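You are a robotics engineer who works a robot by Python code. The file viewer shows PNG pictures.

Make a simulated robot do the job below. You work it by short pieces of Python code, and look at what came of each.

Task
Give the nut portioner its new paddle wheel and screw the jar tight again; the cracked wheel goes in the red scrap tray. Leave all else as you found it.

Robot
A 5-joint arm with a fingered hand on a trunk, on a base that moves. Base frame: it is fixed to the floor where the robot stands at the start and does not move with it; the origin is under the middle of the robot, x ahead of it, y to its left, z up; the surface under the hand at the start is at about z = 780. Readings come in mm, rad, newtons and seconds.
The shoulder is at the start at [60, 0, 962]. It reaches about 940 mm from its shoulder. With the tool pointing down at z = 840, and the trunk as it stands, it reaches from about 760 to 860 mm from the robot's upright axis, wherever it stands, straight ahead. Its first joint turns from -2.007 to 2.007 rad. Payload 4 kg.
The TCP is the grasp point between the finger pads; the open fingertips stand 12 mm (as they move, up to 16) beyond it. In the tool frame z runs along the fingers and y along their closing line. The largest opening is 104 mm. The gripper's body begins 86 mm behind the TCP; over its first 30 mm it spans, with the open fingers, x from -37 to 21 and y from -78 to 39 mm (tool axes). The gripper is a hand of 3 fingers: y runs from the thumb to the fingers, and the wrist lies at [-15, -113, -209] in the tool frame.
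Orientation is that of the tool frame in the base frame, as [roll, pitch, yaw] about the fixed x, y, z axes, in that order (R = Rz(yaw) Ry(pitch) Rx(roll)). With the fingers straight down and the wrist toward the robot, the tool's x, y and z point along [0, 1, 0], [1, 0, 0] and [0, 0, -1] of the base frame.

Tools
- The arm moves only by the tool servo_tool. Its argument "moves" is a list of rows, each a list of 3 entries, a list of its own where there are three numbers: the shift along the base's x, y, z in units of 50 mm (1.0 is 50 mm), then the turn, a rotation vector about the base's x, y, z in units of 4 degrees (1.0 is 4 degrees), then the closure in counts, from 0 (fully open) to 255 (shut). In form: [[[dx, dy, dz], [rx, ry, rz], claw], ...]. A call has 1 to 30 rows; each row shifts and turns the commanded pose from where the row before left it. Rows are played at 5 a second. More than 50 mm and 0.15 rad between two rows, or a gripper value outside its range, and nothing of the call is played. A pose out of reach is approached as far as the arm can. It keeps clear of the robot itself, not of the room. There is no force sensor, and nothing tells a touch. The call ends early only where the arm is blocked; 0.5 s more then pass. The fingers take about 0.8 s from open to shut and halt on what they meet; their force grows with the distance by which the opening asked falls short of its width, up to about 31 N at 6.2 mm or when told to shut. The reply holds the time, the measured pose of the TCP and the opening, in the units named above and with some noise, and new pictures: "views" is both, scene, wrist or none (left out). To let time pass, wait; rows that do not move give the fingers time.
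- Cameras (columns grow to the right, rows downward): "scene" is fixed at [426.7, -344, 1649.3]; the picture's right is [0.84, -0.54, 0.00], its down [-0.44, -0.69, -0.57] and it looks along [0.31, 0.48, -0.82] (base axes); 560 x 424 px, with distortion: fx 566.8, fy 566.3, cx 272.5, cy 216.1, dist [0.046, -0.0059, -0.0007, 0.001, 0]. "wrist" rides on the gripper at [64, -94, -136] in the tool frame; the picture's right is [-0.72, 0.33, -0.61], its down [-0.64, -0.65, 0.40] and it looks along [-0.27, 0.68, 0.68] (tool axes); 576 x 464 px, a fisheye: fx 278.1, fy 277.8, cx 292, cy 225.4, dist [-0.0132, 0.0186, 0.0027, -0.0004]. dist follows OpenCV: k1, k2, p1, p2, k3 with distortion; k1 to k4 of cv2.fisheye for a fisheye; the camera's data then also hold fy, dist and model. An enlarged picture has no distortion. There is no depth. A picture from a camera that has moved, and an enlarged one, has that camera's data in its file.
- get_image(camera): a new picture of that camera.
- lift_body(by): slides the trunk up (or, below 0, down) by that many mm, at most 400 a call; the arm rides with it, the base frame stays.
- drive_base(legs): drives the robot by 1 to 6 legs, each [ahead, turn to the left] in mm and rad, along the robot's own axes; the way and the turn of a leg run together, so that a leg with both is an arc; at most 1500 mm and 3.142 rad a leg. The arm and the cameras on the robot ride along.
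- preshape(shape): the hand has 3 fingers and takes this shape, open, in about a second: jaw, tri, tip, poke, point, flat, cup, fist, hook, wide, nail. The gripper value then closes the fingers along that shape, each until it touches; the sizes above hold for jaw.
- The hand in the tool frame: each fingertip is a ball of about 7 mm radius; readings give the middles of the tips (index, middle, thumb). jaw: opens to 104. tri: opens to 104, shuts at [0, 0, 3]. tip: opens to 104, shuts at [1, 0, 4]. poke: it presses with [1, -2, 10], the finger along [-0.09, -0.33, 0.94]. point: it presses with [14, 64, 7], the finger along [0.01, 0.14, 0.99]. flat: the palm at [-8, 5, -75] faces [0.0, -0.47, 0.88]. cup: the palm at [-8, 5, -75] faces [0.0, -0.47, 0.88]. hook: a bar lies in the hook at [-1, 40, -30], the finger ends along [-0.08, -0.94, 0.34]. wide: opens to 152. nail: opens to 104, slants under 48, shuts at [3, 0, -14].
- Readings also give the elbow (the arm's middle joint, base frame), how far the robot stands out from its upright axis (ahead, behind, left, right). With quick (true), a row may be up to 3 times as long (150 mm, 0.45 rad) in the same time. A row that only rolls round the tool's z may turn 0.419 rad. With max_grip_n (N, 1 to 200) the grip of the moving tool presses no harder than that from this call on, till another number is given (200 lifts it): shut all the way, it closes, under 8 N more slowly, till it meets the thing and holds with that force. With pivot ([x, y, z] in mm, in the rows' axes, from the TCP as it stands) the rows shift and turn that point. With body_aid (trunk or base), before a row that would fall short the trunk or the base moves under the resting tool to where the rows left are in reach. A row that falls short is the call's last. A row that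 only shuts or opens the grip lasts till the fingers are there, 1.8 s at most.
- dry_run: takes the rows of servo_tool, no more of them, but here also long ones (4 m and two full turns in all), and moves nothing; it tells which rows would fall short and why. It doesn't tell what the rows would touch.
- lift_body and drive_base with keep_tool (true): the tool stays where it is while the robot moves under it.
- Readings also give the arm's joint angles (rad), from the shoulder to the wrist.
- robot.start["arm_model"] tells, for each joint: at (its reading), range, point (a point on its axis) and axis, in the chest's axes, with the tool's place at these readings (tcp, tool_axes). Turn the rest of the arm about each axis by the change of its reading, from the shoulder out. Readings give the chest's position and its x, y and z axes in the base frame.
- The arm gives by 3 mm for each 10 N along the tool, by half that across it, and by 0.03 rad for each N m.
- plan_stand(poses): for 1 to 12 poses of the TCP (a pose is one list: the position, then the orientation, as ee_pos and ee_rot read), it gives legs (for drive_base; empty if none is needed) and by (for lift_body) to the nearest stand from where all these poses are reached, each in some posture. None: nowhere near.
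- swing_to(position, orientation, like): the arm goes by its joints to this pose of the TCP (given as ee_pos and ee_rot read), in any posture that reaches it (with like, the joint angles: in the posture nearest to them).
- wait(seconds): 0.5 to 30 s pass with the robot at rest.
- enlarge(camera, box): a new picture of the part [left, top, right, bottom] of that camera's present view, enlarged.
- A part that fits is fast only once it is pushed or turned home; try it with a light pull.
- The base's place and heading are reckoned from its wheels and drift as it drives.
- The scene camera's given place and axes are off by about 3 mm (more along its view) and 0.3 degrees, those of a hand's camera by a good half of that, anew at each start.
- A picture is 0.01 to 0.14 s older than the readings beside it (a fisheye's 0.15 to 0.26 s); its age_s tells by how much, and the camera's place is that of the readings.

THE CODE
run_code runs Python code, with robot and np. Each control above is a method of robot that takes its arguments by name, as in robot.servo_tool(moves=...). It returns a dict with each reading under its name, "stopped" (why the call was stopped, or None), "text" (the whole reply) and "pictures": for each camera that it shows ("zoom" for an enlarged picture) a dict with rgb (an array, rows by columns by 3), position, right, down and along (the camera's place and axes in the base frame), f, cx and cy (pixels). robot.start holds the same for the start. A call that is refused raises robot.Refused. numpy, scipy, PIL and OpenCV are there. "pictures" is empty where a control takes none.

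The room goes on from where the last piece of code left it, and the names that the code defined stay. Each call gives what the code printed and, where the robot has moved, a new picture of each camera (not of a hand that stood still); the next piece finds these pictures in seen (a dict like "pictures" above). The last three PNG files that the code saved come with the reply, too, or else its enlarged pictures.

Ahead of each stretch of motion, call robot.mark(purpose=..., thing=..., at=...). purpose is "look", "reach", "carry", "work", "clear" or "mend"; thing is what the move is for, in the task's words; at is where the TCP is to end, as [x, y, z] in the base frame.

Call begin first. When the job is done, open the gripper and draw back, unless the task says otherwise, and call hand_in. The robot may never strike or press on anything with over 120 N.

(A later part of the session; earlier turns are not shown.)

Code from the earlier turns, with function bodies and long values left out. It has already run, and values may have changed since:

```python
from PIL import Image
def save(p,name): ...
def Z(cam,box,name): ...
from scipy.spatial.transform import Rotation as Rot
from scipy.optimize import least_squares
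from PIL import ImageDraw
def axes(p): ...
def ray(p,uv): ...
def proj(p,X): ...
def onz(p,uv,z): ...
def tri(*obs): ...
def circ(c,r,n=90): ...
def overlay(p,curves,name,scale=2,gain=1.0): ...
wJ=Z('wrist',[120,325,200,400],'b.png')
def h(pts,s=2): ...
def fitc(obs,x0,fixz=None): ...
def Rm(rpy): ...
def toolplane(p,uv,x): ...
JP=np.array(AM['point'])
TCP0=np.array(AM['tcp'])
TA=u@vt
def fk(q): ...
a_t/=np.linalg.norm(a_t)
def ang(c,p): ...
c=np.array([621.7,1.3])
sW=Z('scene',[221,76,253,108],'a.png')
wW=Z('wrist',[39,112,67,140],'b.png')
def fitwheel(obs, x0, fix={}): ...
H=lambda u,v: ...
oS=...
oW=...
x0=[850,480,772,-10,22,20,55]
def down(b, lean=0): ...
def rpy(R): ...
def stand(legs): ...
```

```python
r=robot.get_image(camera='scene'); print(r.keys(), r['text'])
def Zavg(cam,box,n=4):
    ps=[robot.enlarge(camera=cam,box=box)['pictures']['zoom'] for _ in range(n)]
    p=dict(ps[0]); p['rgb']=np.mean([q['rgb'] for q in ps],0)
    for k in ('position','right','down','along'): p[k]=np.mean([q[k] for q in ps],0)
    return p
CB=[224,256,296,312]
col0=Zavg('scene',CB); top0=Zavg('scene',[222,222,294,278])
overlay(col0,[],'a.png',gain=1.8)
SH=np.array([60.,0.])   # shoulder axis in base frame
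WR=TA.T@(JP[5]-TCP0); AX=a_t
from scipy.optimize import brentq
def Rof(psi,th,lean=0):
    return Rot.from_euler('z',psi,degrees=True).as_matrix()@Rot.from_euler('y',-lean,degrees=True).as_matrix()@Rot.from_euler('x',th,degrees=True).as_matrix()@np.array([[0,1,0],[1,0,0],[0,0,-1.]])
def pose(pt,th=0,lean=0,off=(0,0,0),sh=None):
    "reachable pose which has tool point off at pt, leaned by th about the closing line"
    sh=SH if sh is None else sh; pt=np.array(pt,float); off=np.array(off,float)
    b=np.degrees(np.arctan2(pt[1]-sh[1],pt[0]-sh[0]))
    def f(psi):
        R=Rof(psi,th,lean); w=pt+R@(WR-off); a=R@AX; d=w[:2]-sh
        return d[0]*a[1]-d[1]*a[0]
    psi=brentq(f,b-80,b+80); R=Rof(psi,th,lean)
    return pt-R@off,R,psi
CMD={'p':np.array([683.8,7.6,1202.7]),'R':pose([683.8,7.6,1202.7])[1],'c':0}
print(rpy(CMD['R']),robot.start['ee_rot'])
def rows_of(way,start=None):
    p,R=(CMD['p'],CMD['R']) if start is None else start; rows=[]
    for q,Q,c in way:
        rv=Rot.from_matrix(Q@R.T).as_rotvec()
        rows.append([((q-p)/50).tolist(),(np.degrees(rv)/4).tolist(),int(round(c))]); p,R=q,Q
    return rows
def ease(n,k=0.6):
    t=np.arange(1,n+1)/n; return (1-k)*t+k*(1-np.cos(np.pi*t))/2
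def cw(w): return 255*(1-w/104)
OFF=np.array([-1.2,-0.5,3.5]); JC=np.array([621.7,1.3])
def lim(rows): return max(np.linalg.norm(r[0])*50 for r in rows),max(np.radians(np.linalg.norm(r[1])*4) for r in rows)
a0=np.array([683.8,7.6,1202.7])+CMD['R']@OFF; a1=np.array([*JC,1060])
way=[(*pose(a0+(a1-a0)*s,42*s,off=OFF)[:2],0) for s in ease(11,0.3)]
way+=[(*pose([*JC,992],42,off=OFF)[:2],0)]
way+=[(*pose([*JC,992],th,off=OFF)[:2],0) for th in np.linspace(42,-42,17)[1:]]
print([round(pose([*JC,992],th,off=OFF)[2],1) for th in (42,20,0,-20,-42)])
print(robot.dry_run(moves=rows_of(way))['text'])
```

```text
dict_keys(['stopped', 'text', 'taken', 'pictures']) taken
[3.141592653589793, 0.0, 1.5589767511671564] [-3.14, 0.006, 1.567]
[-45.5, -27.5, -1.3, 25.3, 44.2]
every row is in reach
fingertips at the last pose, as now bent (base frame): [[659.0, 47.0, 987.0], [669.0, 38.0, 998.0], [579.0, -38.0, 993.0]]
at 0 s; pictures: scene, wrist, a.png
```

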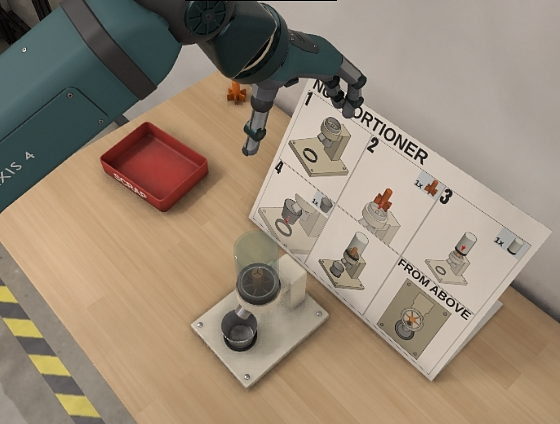

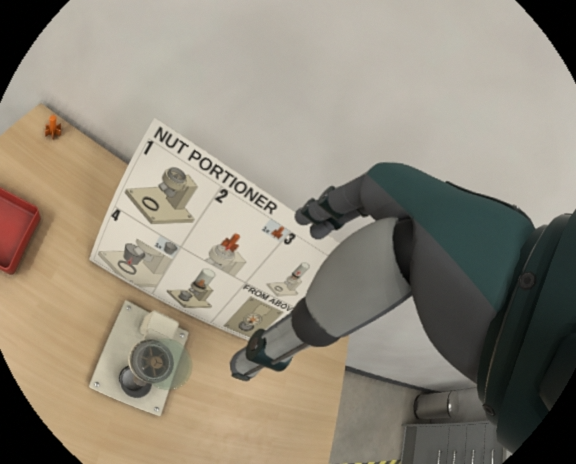

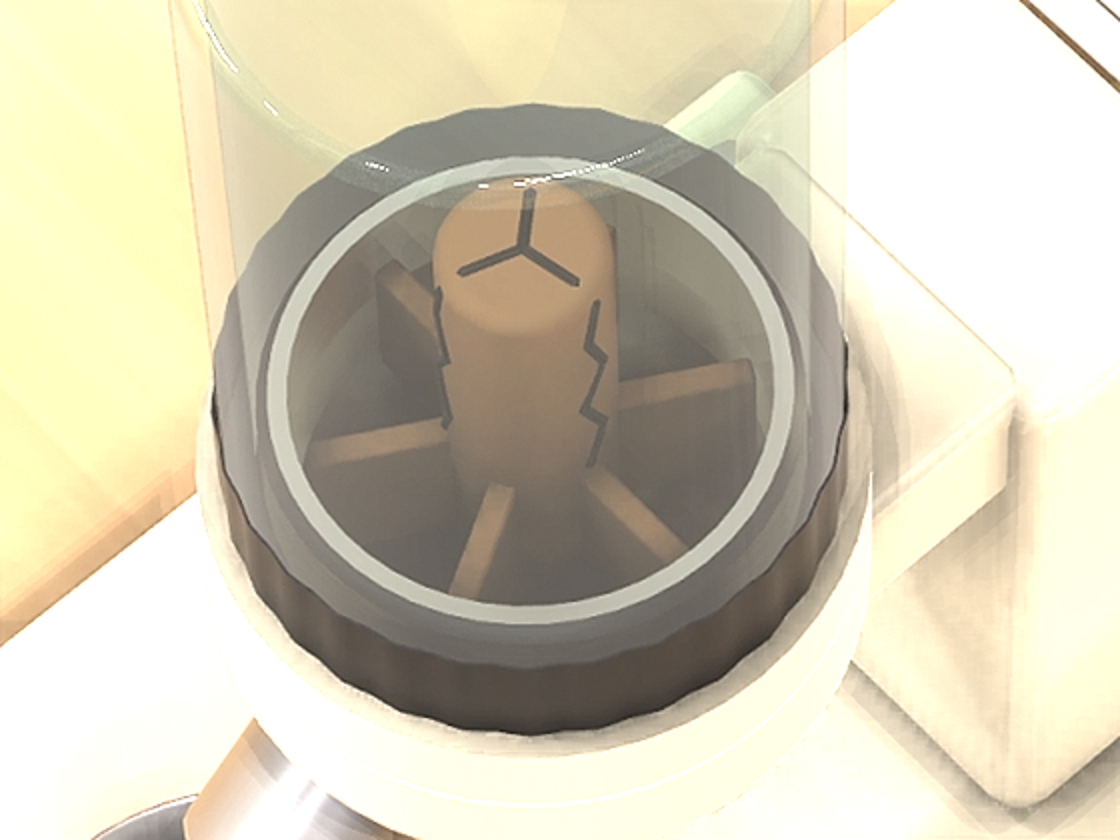

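```python
CMD['R']=TA.copy()
LOG=[]
def go(way,views='none',show=True,**kw):
    rows=rows_of(way); l=lim(rows); assert l[0]<=50 and l[1]<=0.15,l
    r=robot.servo_tool(moves=rows,views=views,**kw)
    CMD['p'],CMD['R'],CMD['c']=way[-1]; LOG.append(r)
    R=Rm(r['ee_rot']);dp=np.array(r['ee_pos'])-CMD['p'];dr=np.degrees(Rot.from_matrix(R@CMD['R'].T).as_rotvec())
    if show: print('t',r['time'],'stop',r['stopped'],'pos',r['ee_pos'],'dp',dp,'dr',dr,'w',r['grip_width'],r['fingertips'],'q',r['joint angles'],'chest',r['chest position'])
    if r['stopped']: print(r['text'])
    return r
def W3(pt,th=0,c=0,lean=0,off=None):
    p,R,_=pose(pt,th,lean,OFF if off is None else off); return (p,R,c)
a1=np.array([*JC,1050])
way=[W3(a0+(a1-a0)*s,42*s**1.25,cw(104-14*s)) for s in ease(12,0.4)]
print(lim(rows_of(way)))
robot.mark(purpose='reach',thing='jar',at=pose([*JC,992],42,off=OFF)[0].tolist())
r=go(way)
print(r['text'])
```

```text
(np.float64(16.512955062449482), np.float64(0.12057596516090192))
t 2.9 stop None pos [620.4, 0.0, 1053.8] dp [-0.62  0.07  0.4 ] dr [-0.09 -0.01 -0.09] w 93.7 [[5.2, 48.2, 6.2], [-10.6, 52.6, 4.2], [0.0, -53.2, 3.4]] q [0.068, -0.016, 0.0, 1.983, 0.0, 0.239, 0.981] chest [-0.5, 2.1, 962.2]
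time: 2.9
ee_pos: [620.4, 0.0, 1053.8]
ee_rot: [3.14, -0.732, 0.777]
grip_width: 93.7
shape: jaw
fingertips: [[5.2, 48.2, 6.2], [-10.6, 52.6, 4.2], [0.0, -53.2, 3.4]]
joint angles: [0.068, -0.016, 0.0, 1.983, 0.0, 0.239, 0.981]
elbow: [90.1, -2.6, 1300.3]
joints allow a turn about the tool's z of: [0.0, 0.0]
trunk travel left (down, up): [-475.0, 515.0]
robot x, y, heading: [-2.9, -0.8, 0.003]
stands out: [672.0, 286.0, 326.0, 326.0]
chest position: [-0.5, 2.1, 962.2]
chest axes: [[1.0, 0.0, -0.0001], [0.0, 1.0, -0.0001], [0.0001, 0.0001, 1.0]]
at 3 s; pictures: scene, wrist
```

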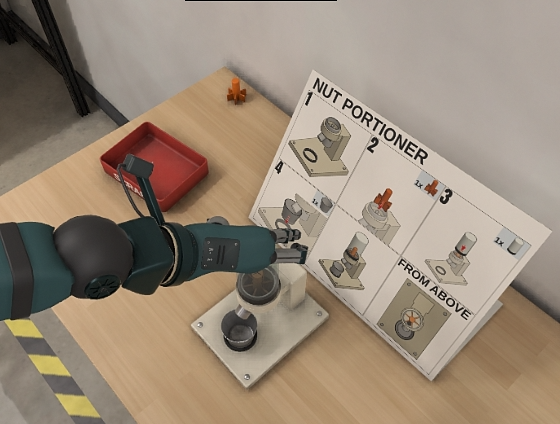

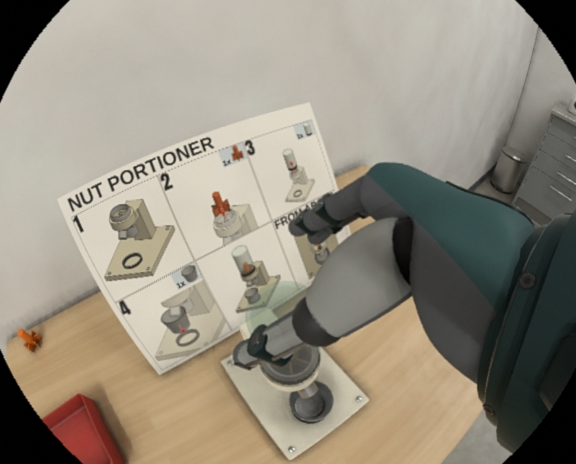

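```python
wB=Zavg('wrist',[215,270,375,460],3)
overlay(wB,[circ([*JC,1008.4],30.5),circ([*JC,916],24.8),circ([*JC,917.7],30.8),[[534.3,46.4,786.6],[554.3,-69.6,788.1],[621.6,1.2,943.5]]],'a.png')
sL=Z('scene',[0,0,260,200],'b.png')
wN=Zavg('wrist',[14,324,48,358],2); overlay(wN,[],'c.png',scale=1)
```

```text
at 3 s; pictures: a.png, b.png, c.png
```

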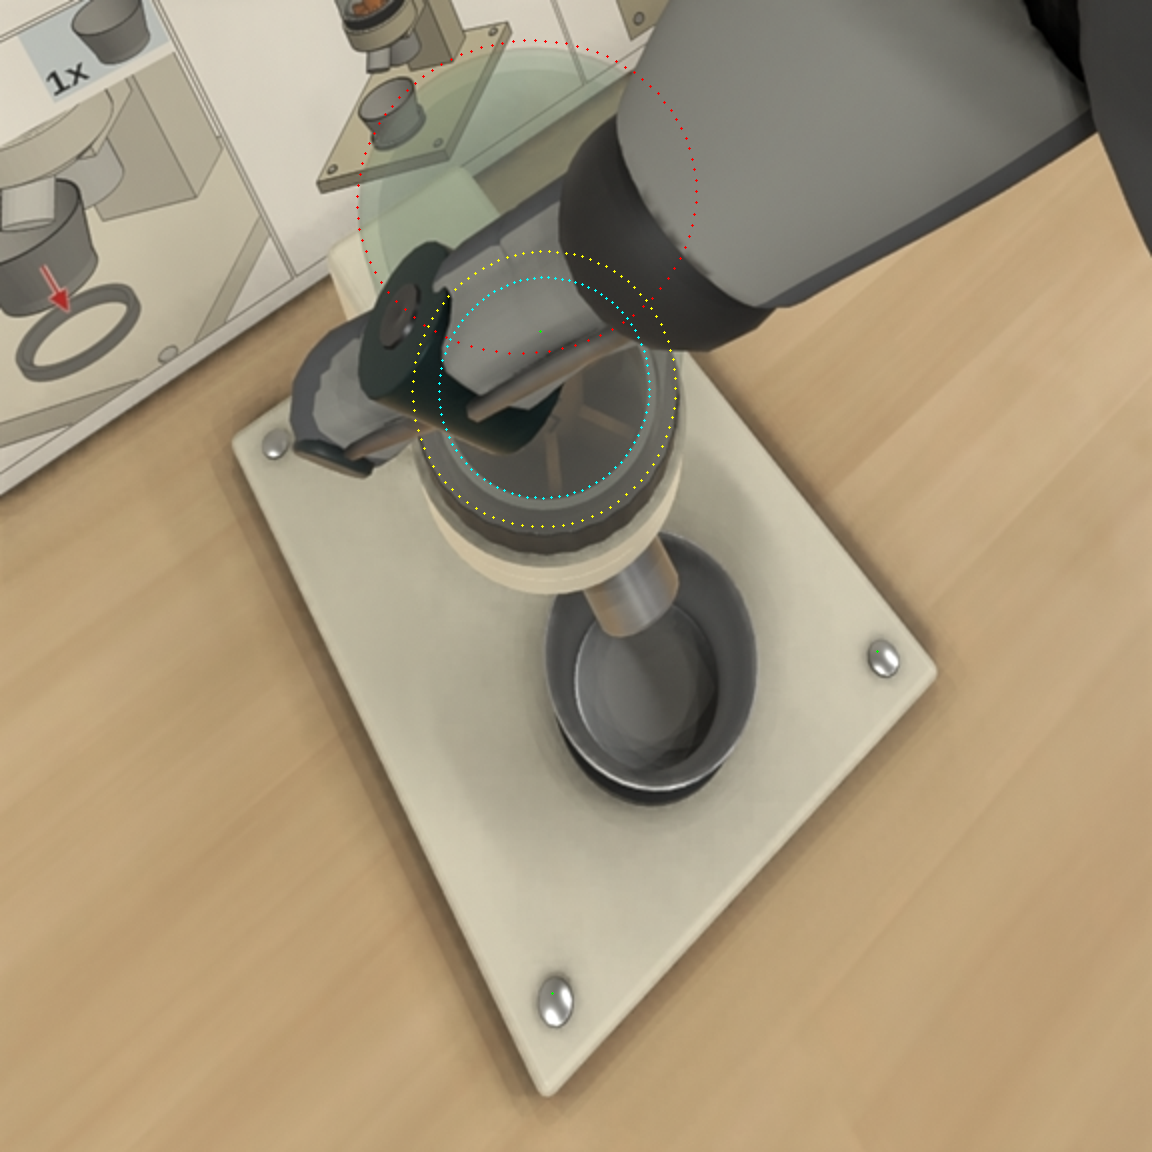

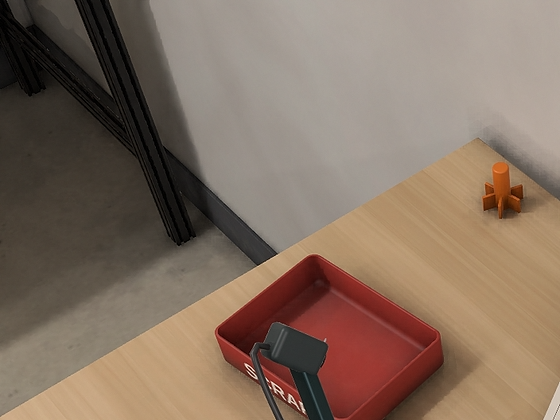

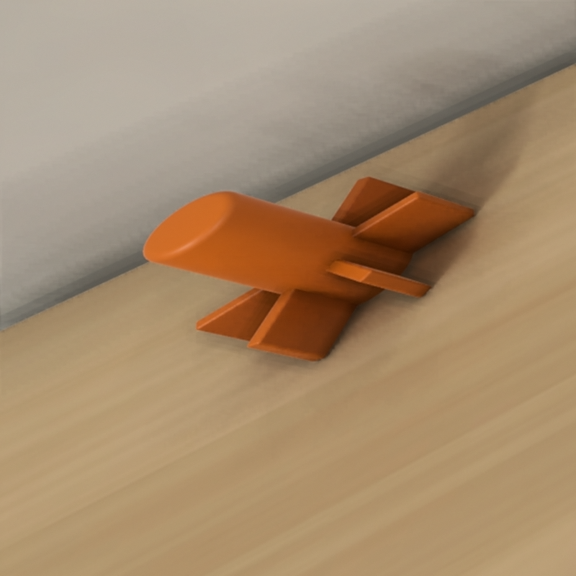

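```python
ZG=991.
way=[W3([*JC,1050+(ZG-1050)*s],42,cw(90-6*s)) for s in ease(5,0.7)]
way+=[W3([*JC,ZG],42,255)]
r=go(way,max_grip_n=200)
def tips(r):
    R=Rm(r['ee_rot']);return np.array(r['ee_pos'])+np.array(r['fingertips'])@R.T
def axis_from(r):
    T=tips(r)[:,:2]; s=least_squares(lambda x:np.linalg.norm(T-x,axis=1)-37.0,JC); return s.x,np.linalg.norm(T-s.x,axis=1)
print(tips(r),axis_from(r))
def colpic(name='a.png'):
    p=Zavg('scene',CB,2); overlay(p,[],name,scale=2,gain=1.5); return p
col=[colpic()]
wG=Z('wrist',[200,170,420,440],'b.png')
```

```text
t 6.3 stop None pos [620.8, 2.2, 992.3] dp [-0.22  2.27 -2.1 ] dr [-0.11  0.21  0.21] w 57.6 [[6.2, 32.9, 6.7], [-10.9, 34.1, 5.0], [-0.1, -34.6, 3.4]] q [0.063, 0.052, 0.0, 2.086, 0.0, 0.072, 0.977] chest [-0.8, 2.1, 962.2]
[[650.42 -14.77 991.39]
 [641.39 -25.39 981.27]
 [597.99  28.32 989.74]] (array([613.71,  -4.06]), array([38.24, 34.94, 35.99]))
at 6 s; pictures: scene, wrist, a.png, b.png
```

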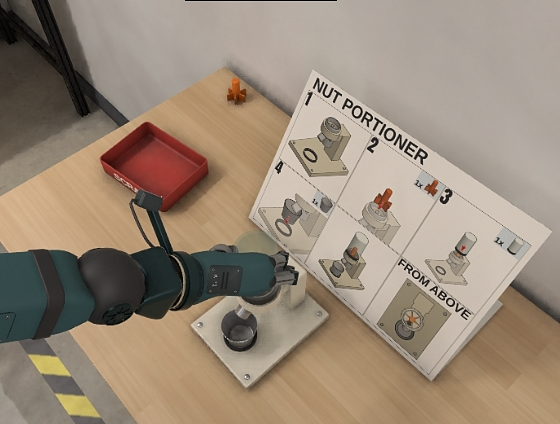

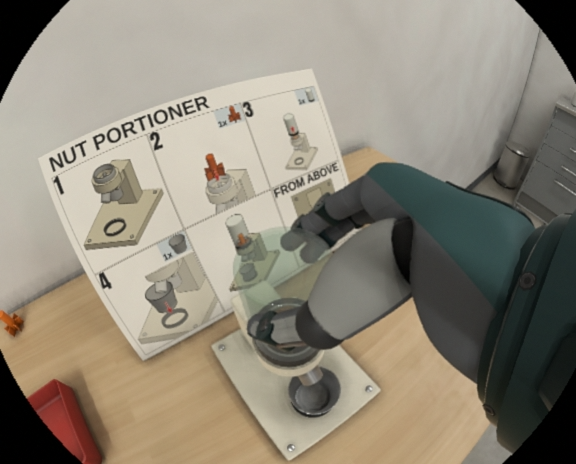

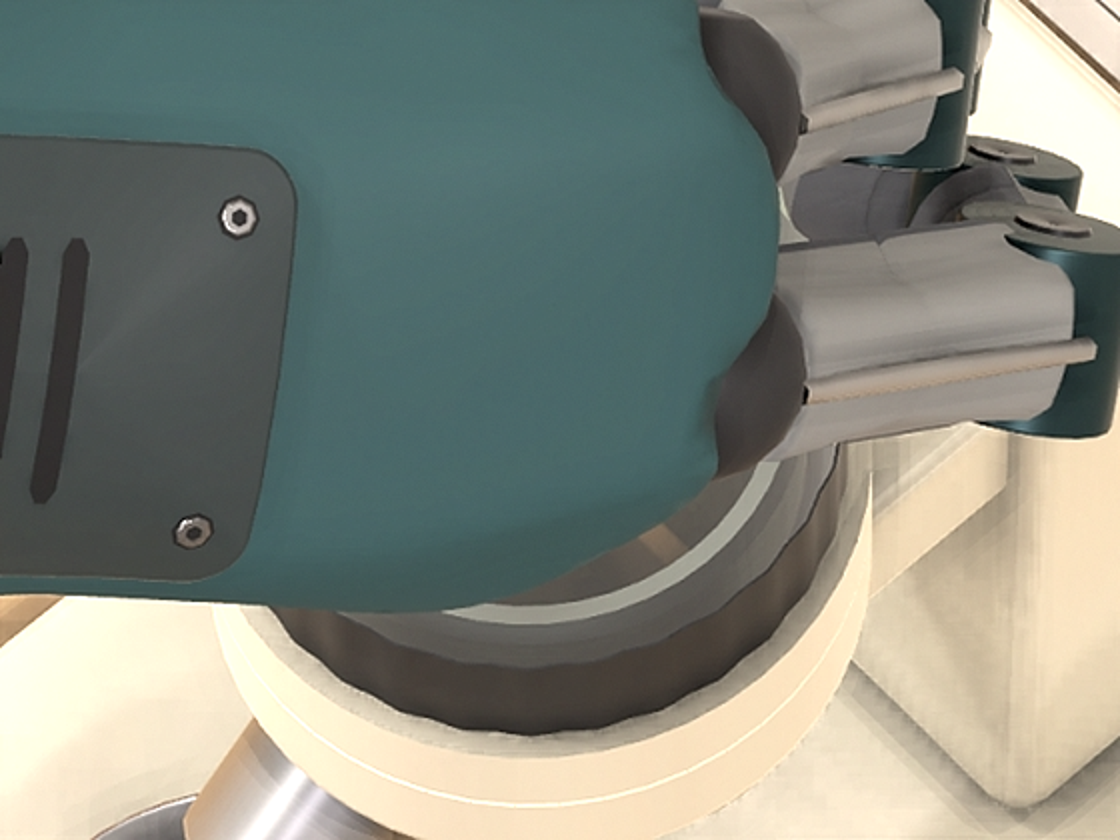

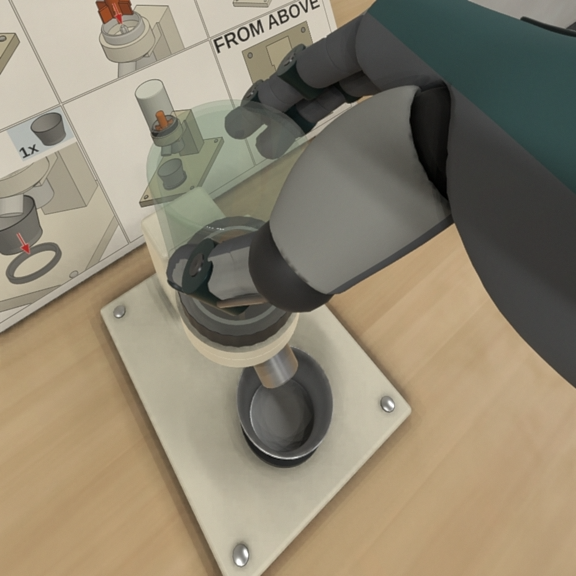

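```python
def th_path(t0,t1,n,k=0.45):
    ts=np.linspace(t0,t1,200); ps=np.degrees(np.arctan(4/3*np.sin(np.radians(ts))))
    s=np.r_[0,np.cumsum(np.hypot(np.diff(ts),np.diff(ps)))]; return np.interp(ease(n,k)*s[-1],s,ts)
robot.mark(purpose='work',thing='jar',at=pose([*JC,ZG],-42,off=OFF)[0].tolist())
way=[W3([*JC,ZG],th,255) for th in th_path(42,0,11)]
r=go(way)
print(tips(r))
col.append(colpic())
```

```text
t 8.9 stop None pos [621.3, 6.2, 994.8] dp [-0.93  3.71  0.3 ] dr [ 0.18  0.43 -0.15] w 54.8 [[6.2, 33.2, 5.7], [-10.3, 33.5, 5.4], [-1.0, -33.5, 3.1]] q [0.017, 0.192, 0.0, 1.721, 0.0, 0.59, 0.007] chest [-0.7, 2.4, 962.2]
[[654.6   11.59 988.87]
 [654.49  -4.91 989.11]
 [587.76   6.04 991.95]]
at 9 s; pictures: scene, wrist, a.png
```

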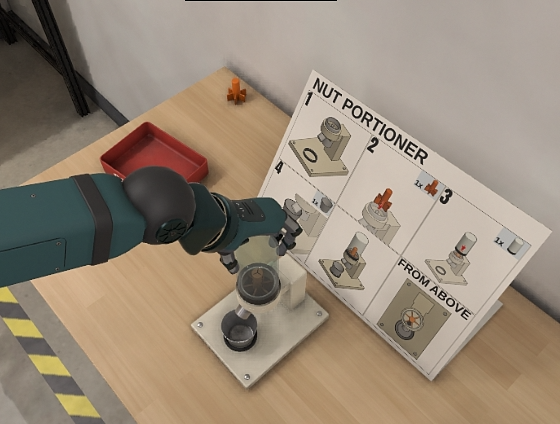

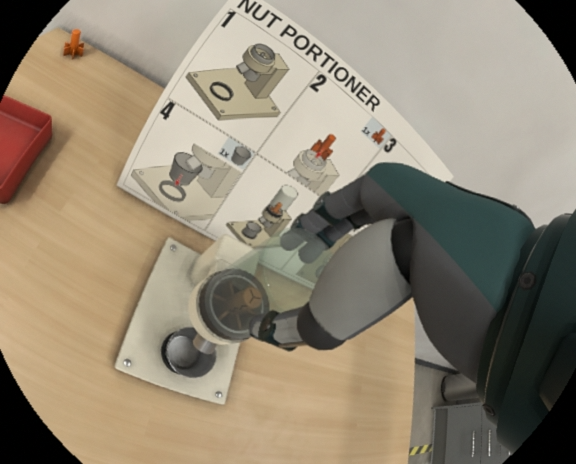

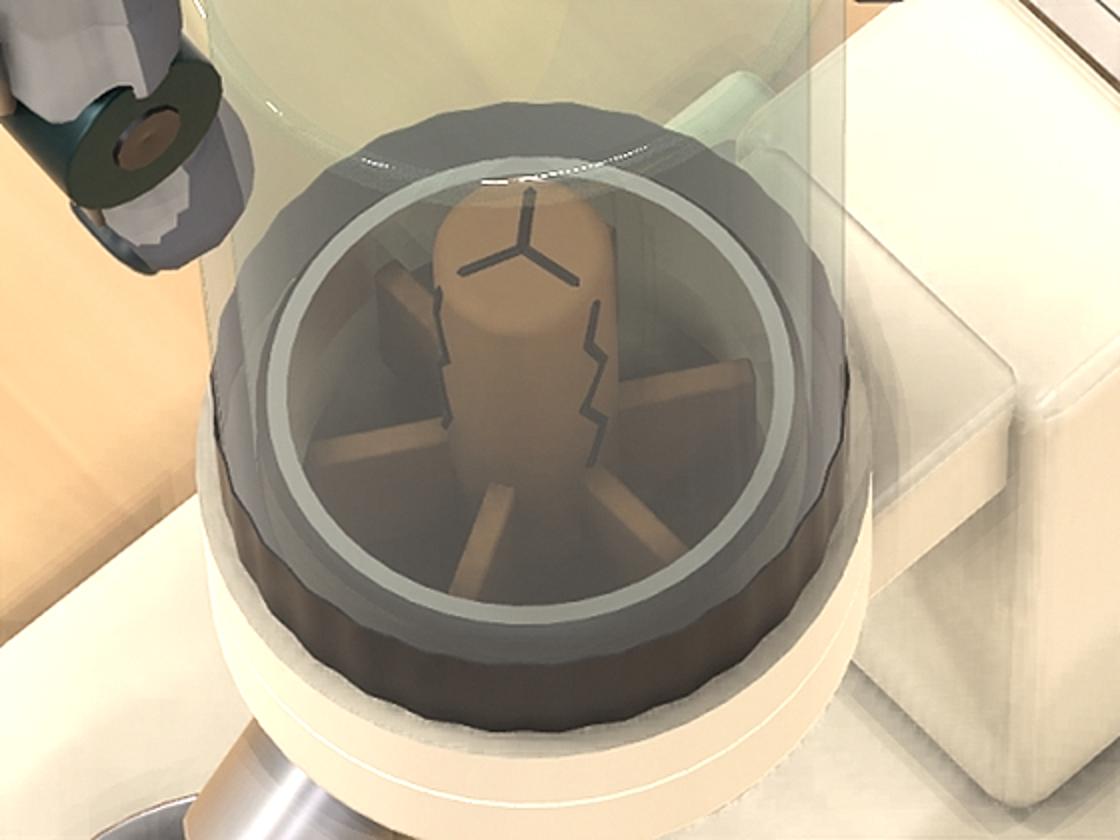

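```python
from scipy.ndimage import map_coordinates,gaussian_filter
import matplotlib; matplotlib.use('Agg'); import matplotlib.pyplot as plt
JS=np.array([621.7,1.3])  # jar axis as the scene camera sees it
vd=np.arctan2(-344-JS[1],426.7-JS[0]); tv=np.hypot(621.7-426.7,345.3)/(1649.3-905)
def collar(p,z=904.,span=55,rr=(24,34.)):
    g=gaussian_filter(np.array(p['rgb'],float).mean(2),0.7)
    ph=vd+np.radians(np.arange(-span,span+.1,0.5)); rs=np.arange(rr[0],rr[1],0.05); out=[]
    for a in ph:
        uv=proj(p,np.c_[JS[0]+rs*np.cos(a),JS[1]+rs*np.sin(a),np.full(len(rs),z)])
        v=map_coordinates(g,[uv[:,1],uv[:,0]],order=1); d=np.gradient(gaussian_filter(v,2)); i=np.argmax(d); out.append(rs[i])
    return ph,np.array(out)
def collarfit(p,n=24,**k):
    ph,r=collar(p,**k); a=ph-vd
    A=np.c_[np.cos(a),np.sin(a),np.cos(n*ph),np.sin(n*ph)]
    s=least_squares(lambda x:A@x-(r-R_C),np.zeros(4),loss='soft_l1',f_scale=0.1).x
    return dict(z=round(904-s[0]/tv,2),side=round(s[1],2),amp=round(np.hypot(s[2],s[3]),2),phase=round(np.degrees(np.arctan2(s[3],s[2]))/n%(360/n),1))
R_C=30.8
try:
    plt.figure(figsize=(10,4))
    for p in [col0]+col:
        ph,r_=collar(p); plt.plot(np.degrees(ph),r_); print(collarfit(p))
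    plt.grid(); plt.savefig('a.png')
except Exception as e: print(e)
```

```text
Traceback (most recent call last):
  File "code18", line 2, in <module>
    import matplotlib; matplotlib.use('Agg'); import matplotlib.pyplot as plt
    ^^^^^^^^^^^^^^^^^
ModuleNotFoundError: No module named 'matplotlib'
at 9 s; pictures: none, as the robot has not moved
```

```python
from scipy.ndimage import map_coordinates,gaussian_filter
JS=np.array([621.7,1.3])  # jar axis as the scene camera sees it
vd=np.arctan2(-344-JS[1],426.7-JS[0]); tv=np.hypot(621.7-426.7,345.3)/(1649.3-905)
def collar(p,z=904.,span=55,rr=(24,34.)):
    g=gaussian_filter(np.array(p['rgb'],float).mean(2),0.7)
    ph=vd+np.radians(np.arange(-span,span+.1,0.5)); rs=np.arange(rr[0],rr[1],0.05); out=[]
    for a in ph:
        uv=proj(p,np.c_[JS[0]+rs*np.cos(a),JS[1]+rs*np.sin(a),np.full(len(rs),z)])
        v=map_coordinates(g,[uv[:,1],uv[:,0]],order=1); d=np.gradient(gaussian_filter(v,2)); i=np.argmax(d); out.append(rs[i])
    return ph,np.array(out)
R_C=30.8
def collarfit(p,n=24,**k):
    ph,r=collar(p,**k); a=ph-vd
    A=np.c_[np.cos(a),np.sin(a),np.cos(n*ph),np.sin(n*ph)]
    s=least_squares(lambda x:A@x-(r-R_C),np.zeros(4),loss='soft_l1',f_scale=0.1).x
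    return dict(z=round(float(904-s[0]/tv),2),side=round(float(s[1]),2),amp=round(float(np.hypot(s[2],s[3])),2),phase=round(float(np.degrees(np.arctan2(s[3],s[2]))/n%(360/n)),1))
def plot(ps,name='a.png'):
    im=Image.new('RGB',(900,400),'white');d=ImageDraw.Draw(im)
    for p,c_ in zip(ps,['black','red','blue','green','orange','purple']):
        ph,r_=collar(p); d.line([(i*4,400-(v-28)*80) for i,v in enumerate(r_)],fill=c_)
    im.save(name)
plot([col0]+col)
for n in (20,22,24,26,28,30): print(n,[collarfit(p,n) for p in [col0]+col])
```

```text
20 [{'z': 902.96, 'side': 0.36, 'amp': 0.0, 'phase': 3.6}, {'z': 902.96, 'side': 0.37, 'amp': 0.01, 'phase': 3.4}, {'z': 903.37, 'side': 0.38, 'amp': 0.01, 'phase': 5.6}]
22 [{'z': 902.96, 'side': 0.37, 'amp': 0.03, 'phase': 9.6}, {'z': 902.96, 'side': 0.38, 'amp': 0.03, 'phase': 9.8}, {'z': 903.37, 'side': 0.37, 'amp': 0.03, 'phase': 14.9}]
24 [{'z': 902.96, 'side': 0.37, 'amp': 0.02, 'phase': 5.1}, {'z': 902.96, 'side': 0.38, 'amp': 0.02, 'phase': 5.2}, {'z': 903.37, 'side': 0.38, 'amp': 0.02, 'phase': 11.4}]
26 [{'z': 902.96, 'side': 0.37, 'amp': 0.04, 'phase': 9.7}, {'z': 902.96, 'side': 0.38, 'amp': 0.04, 'phase': 9.8}, {'z': 903.37, 'side': 0.37, 'amp': 0.04, 'phase': 1.5}]
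28 [{'z': 902.96, 'side': 0.37, 'amp': 0.06, 'phase': 7.2}, {'z': 902.96, 'side': 0.38, 'amp': 0.06, 'phase': 7.2}, {'z': 903.38, 'side': 0.37, 'amp': 0.08, 'phase': 12.3}]
30 [{'z': 902.96, 'side': 0.37, 'amp': 0.14, 'phase': 10.4}, {'z': 902.96, 'side': 0.38, 'amp': 0.14, 'phase': 10.4}, {'z': 903.37, 'side': 0.36, 'amp': 0.15, 'phase': 3.5}]
at 9 s; pictures: a.png
```

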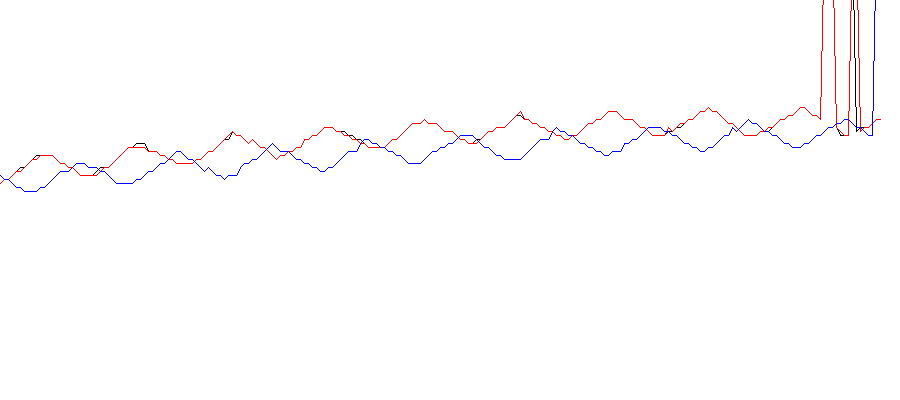

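```python
JC0=JC.copy(); JC=np.array([621.5,3.3])
ths=th_path(0,-42,10)
way=[W3([*(JC0+(JC-JC0)*min(1,(i+1)/4)),ZG+0.8*(i+1)/10],th,255) for i,th in enumerate(ths)]
r=go(way,max_grip_n=16)
print(tips(r))
col.append(colpic()); print(collarfit(col[-1],30))
```

```text
t 11.2 stop None pos [620.1, 6.1, 991.2] dp [ 0.5   0.14 -2.4 ] dr [0.18 0.63 0.05] w 52.6 [[5.5, 35.0, 4.7], [-8.2, 32.2, 5.1], [-1.5, -36.5, 2.6]] q [-0.049, 0.072, 0.0, 2.004, 0.0, 0.14, -0.981] chest [-0.5, 2.0, 962.2]
[[644.36  31.29 983.84]
 [649.77  21.84 992.62]
 [596.02 -21.48 990.45]]
{'z': 903.87, 'side': 0.35, 'amp': 0.15, 'phase': 2.0}
at 11 s; pictures: scene, wrist, a.png
```

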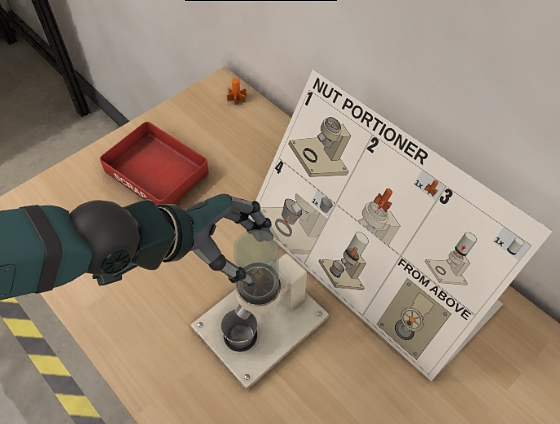

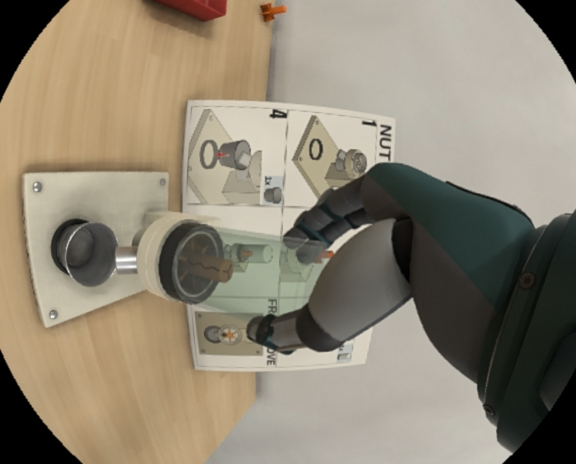

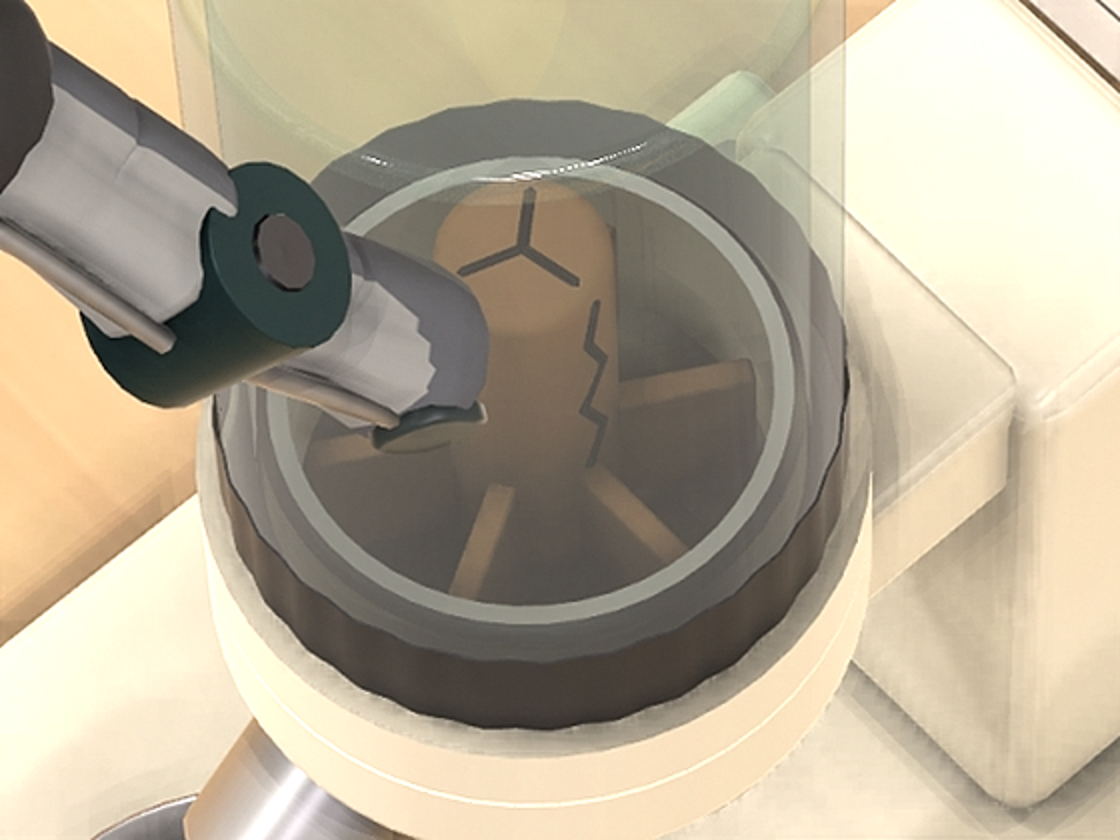

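```python
zj=ZG+0.8
def stroke(t0,t1,z0,dz,force,back=True,n=19,wopen=80):
    way=[]
    if back:
        p,R=CMD['p'],CMD['R']; zc=(p+R@OFF)[2]
        way+=[(p,R,cw(wopen))]
        ths=th_path(t1,t0,18,0.25)
        way+=[W3([*JC,zc+(z0-zc)*(i+1)/18],th,cw(wopen)) for i,th in enumerate(ths)]
        way+=[W3([*JC,z0],t0,255)]
        go(way,max_grip_n=force)
    way=[W3([*JC,z0+dz*(i+1)/n],th,255) for i,th in enumerate(th_path(t0,t1,n,0.3))]
    return go(way,max_grip_n=force)
print(lim(rows_of([W3([*JC,zj],th,0) for th in th_path(-42,42,18,0.25)])),lim(rows_of([W3([*JC,zj],th,0) for th in th_path(-42,42,19,0.3)])))
r=stroke(42,-42,zj,1.0,14); zj+=1
col.append(colpic()); print(collarfit(col[-1],30))
```

```text
(np.float64(0.40865515155476567), np.float64(0.13897009417583037)) (np.float64(0.39308171654621776), np.float64(0.13497566329376923))
t 17.7 stop None pos [621.0, 2.7, 994.9] dp [ 0.18  0.78 -0.3 ] dr [0.12 0.04 0.1 ] w 53.1 [[5.7, 33.1, 3.8], [-10.4, 34.2, 3.4], [0.0, -35.3, 3.5]] q [0.063, 0.051, 0.0, 2.084, 0.0, 0.073, 0.983] chest [-0.4, 2.0, 962.2]
t 22.0 stop None pos [617.6, 7.3, 995.3] dp [-2.    1.34  0.7 ] dr [-0.06 -0.02  0.26] w 52.0 [[5.9, 29.8, 3.2], [-11.2, 33.0, 4.5], [-0.4, -36.0, 3.0]] q [-0.051, 0.065, 0.0, 2.009, 0.0, 0.134, -0.983] chest [-0.0, 0.8, 961.7]
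{'z': 904.73, 'side': 0.36, 'amp': 0.15, 'phase': 4.0}
at 22 s; pictures: scene, wrist, a.png
```

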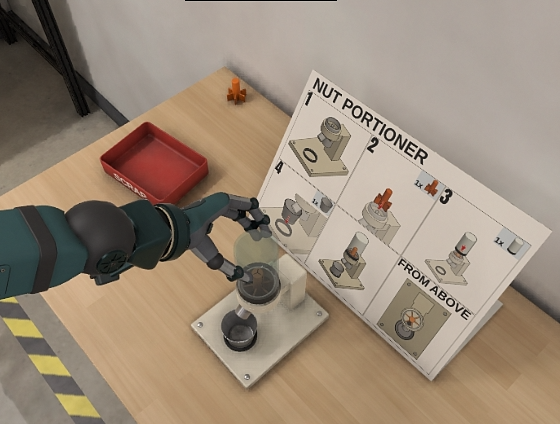

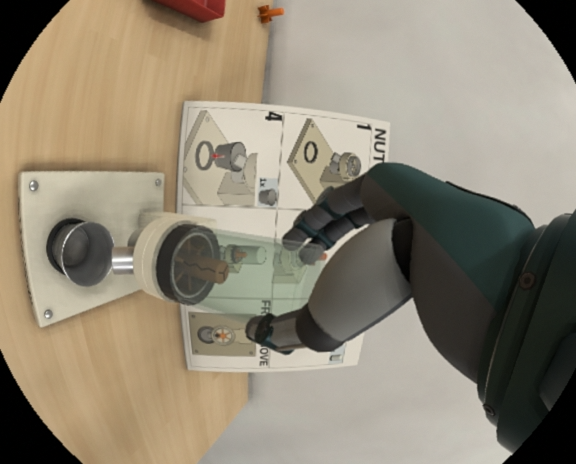

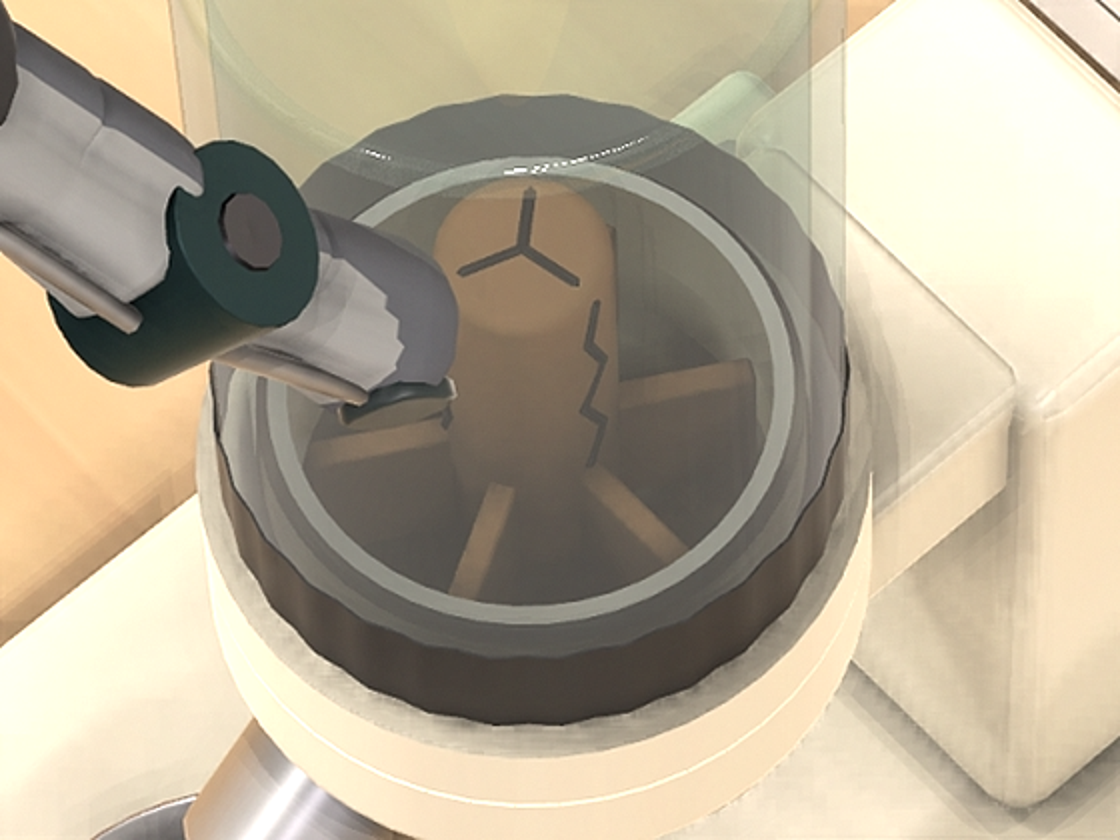

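```python
r=stroke(42,-42,zj,2.0,14); zj+=1
col.append(colpic()); print(collarfit(col[-1],30))
```

```text
t 28.5 stop None pos [619.6, 2.9, 995.6] dp [-1.22  0.98 -0.6 ] dr [ 0.06  0.22 -0.05] w 54.6 [[6.2, 34.6, 4.7], [-11.0, 35.6, 3.7], [0.1, -34.1, 3.7]] q [0.063, 0.047, 0.0, 2.087, 0.0, 0.075, 0.983] chest [0.9, 0.1, 961.8]
t 32.7 stop None pos [618.7, 6.5, 997.9] dp [-0.9   0.54  1.3 ] dr [-0.12  0.21  0.13] w 52.1 [[6.1, 33.0, 5.0], [-11.2, 33.9, 4.3], [1.6, -34.4, 2.9]] q [-0.049, 0.063, 0.0, 2.002, 0.0, 0.147, -0.984] chest [0.2, 1.1, 961.9]
{'z': 905.64, 'side': 0.35, 'amp': 0.13, 'phase': 6.5}
at 33 s; pictures: scene, wrist, a.png
```

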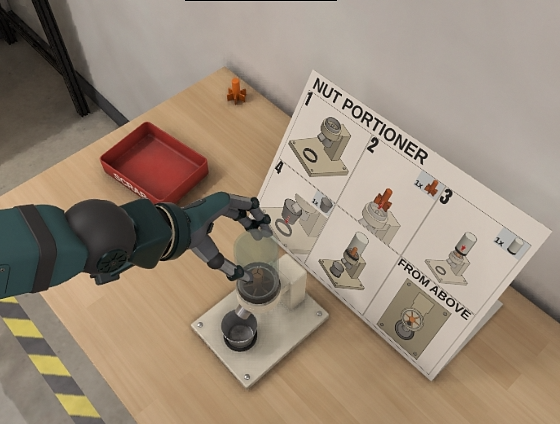

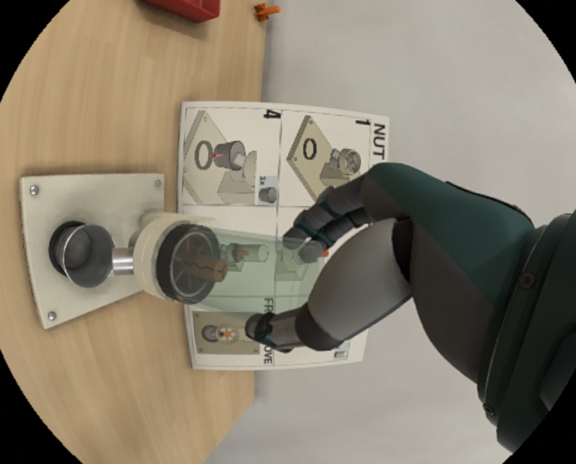

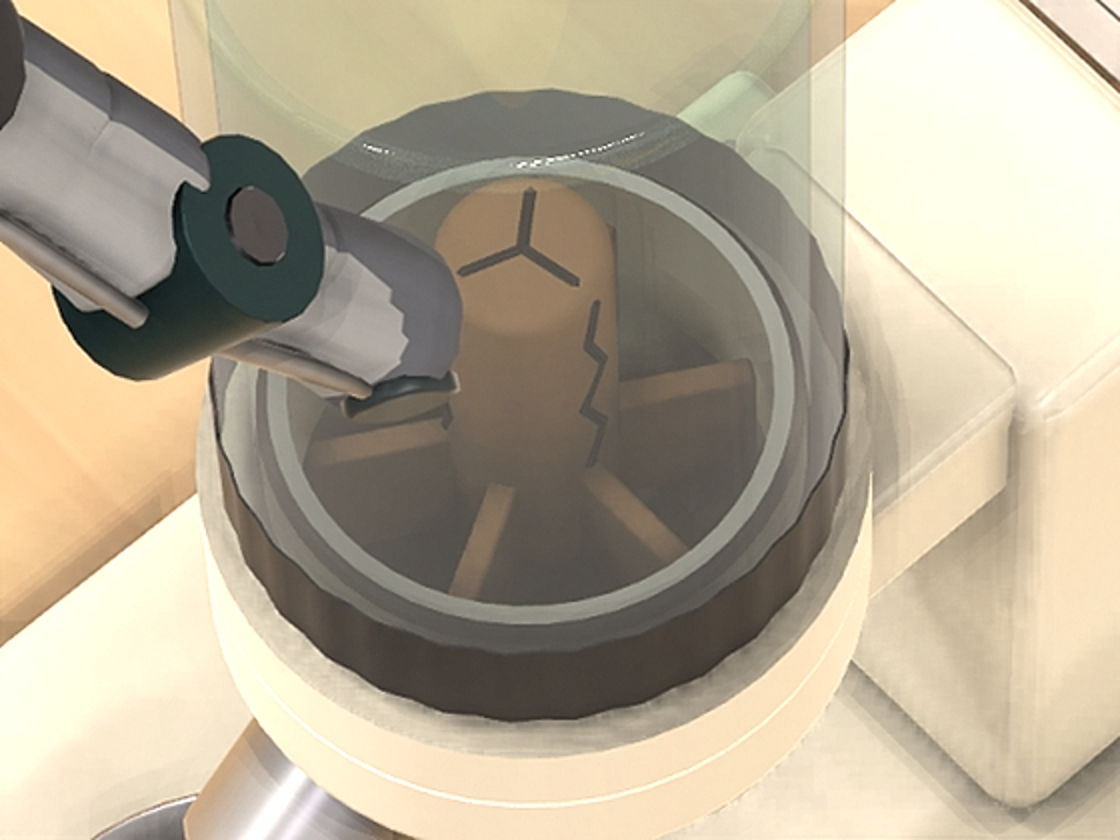

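```python
r=stroke(42,-42,zj-1,4.5,14); zj+=0.9
col.append(colpic()); print(collarfit(col[-1],30))
```

```text
t 39.4 stop None pos [619.7, 4.2, 996.0] dp [-1.12  2.28 -0.2 ] dr [0.11 0.11 0.03] w 54.6 [[5.9, 35.4, 4.2], [-10.7, 34.9, 4.5], [0.7, -33.7, 3.1]] q [0.063, 0.047, 0.0, 2.087, 0.0, 0.073, 0.984] chest [0.8, -0.1, 962.2]
t 43.8 stop None pos [617.6, 6.9, 998.6] dp [-2.    0.94 -0.5 ] dr [ 0.08 -0.08 -0.02] w 51.5 [[6.4, 33.2, 4.8], [-11.3, 32.3, 5.5], [0.6, -34.2, 2.3]] q [-0.051, 0.058, 0.0, 2.005, 0.0, 0.141, -0.979] chest [0.4, -0.3, 962.2]
{'z': 906.58, 'side': 0.31, 'amp': 0.1, 'phase': 10.2}
at 44 s; pictures: scene, wrist, a.png
```

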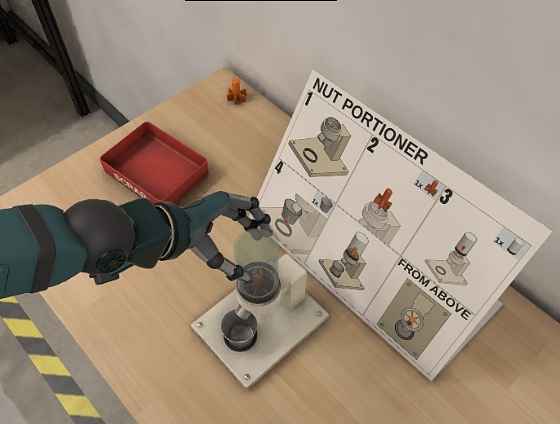

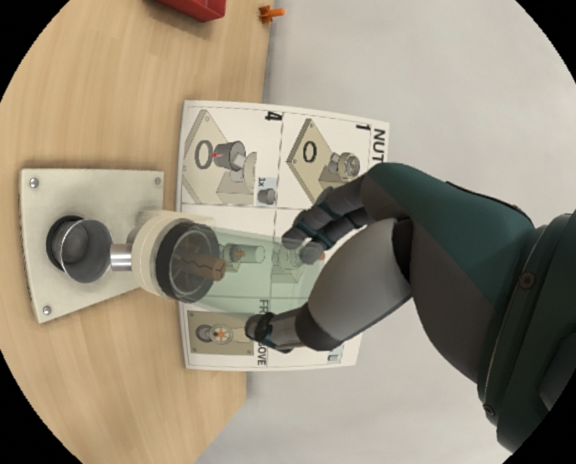

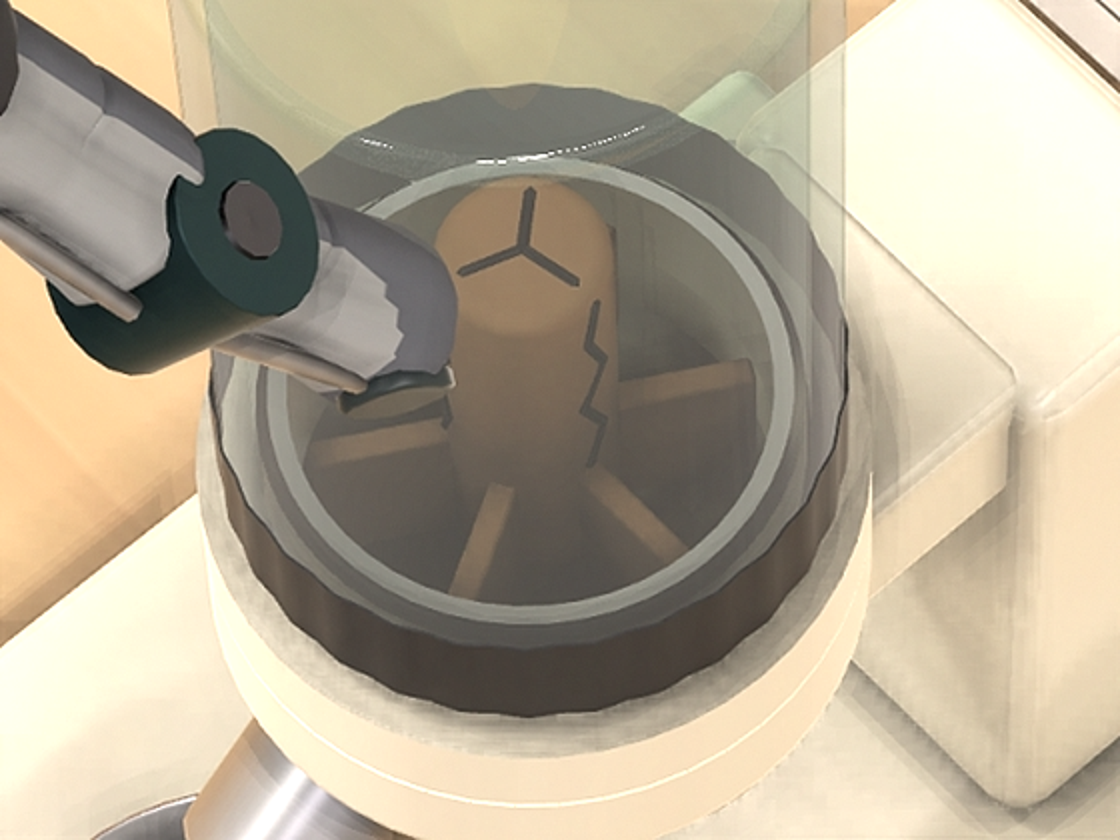

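```python
def back(t_from,t_to,z0,force,wopen=80,n=18):
    p,R=CMD['p'],CMD['R']; zc=(p+R@OFF)[2]
    way=[(p,R,cw(wopen))]
    way+=[W3([*JC,zc+(z0-zc)*(i+1)/n],th,cw(wopen)) for i,th in enumerate(th_path(t_from,t_to,n,0.25))]
    way+=[W3([*JC,z0],t_to,255)]
    return go(way,max_grip_n=force)
def turn(t0,t1,z0,z1,n,force):
    return go([W3([*JC,z0+(z1-z0)*(i+1)/n],th,255) for i,th in enumerate(th_path(t0,t1,n,0.3))],max_grip_n=force)
back(-42,42,zj-2,14); r=turn(42,0,zj-2,zj+2,10,14)
col.append(colpic()); print(collarfit(col[-1],30),zj)
```

```text
t 50.3 stop None pos [619.9, 2.3, 996.9] dp [-0.92  0.38  0.8 ] dr [0.1  0.18 0.01] w 53.8 [[6.4, 33.2, 4.8], [-10.6, 34.1, 3.8], [-0.2, -34.7, 2.9]] q [0.065, 0.049, 0.0, 2.084, 0.0, 0.077, 0.983] chest [0.7, -0.2, 962.2]
t 52.7 stop None pos [621.9, 4.4, 997.7] dp [-0.12 -0.09 -2.5 ] dr [ 0.12  0.09 -0.01] w 51.7 [[5.8, 31.9, 3.9], [-12.0, 32.9, 3.7], [-0.8, -35.3, 2.9]] q [0.017, 0.19, 0.0, 1.712, 0.0, 0.595, 0.002] chest [0.8, -0.6, 962.2]
{'z': 907.06, 'side': 0.32, 'amp': 0.1, 'phase': 7.1} 994.6999999999999
at 53 s; pictures: scene, wrist, a.png
```

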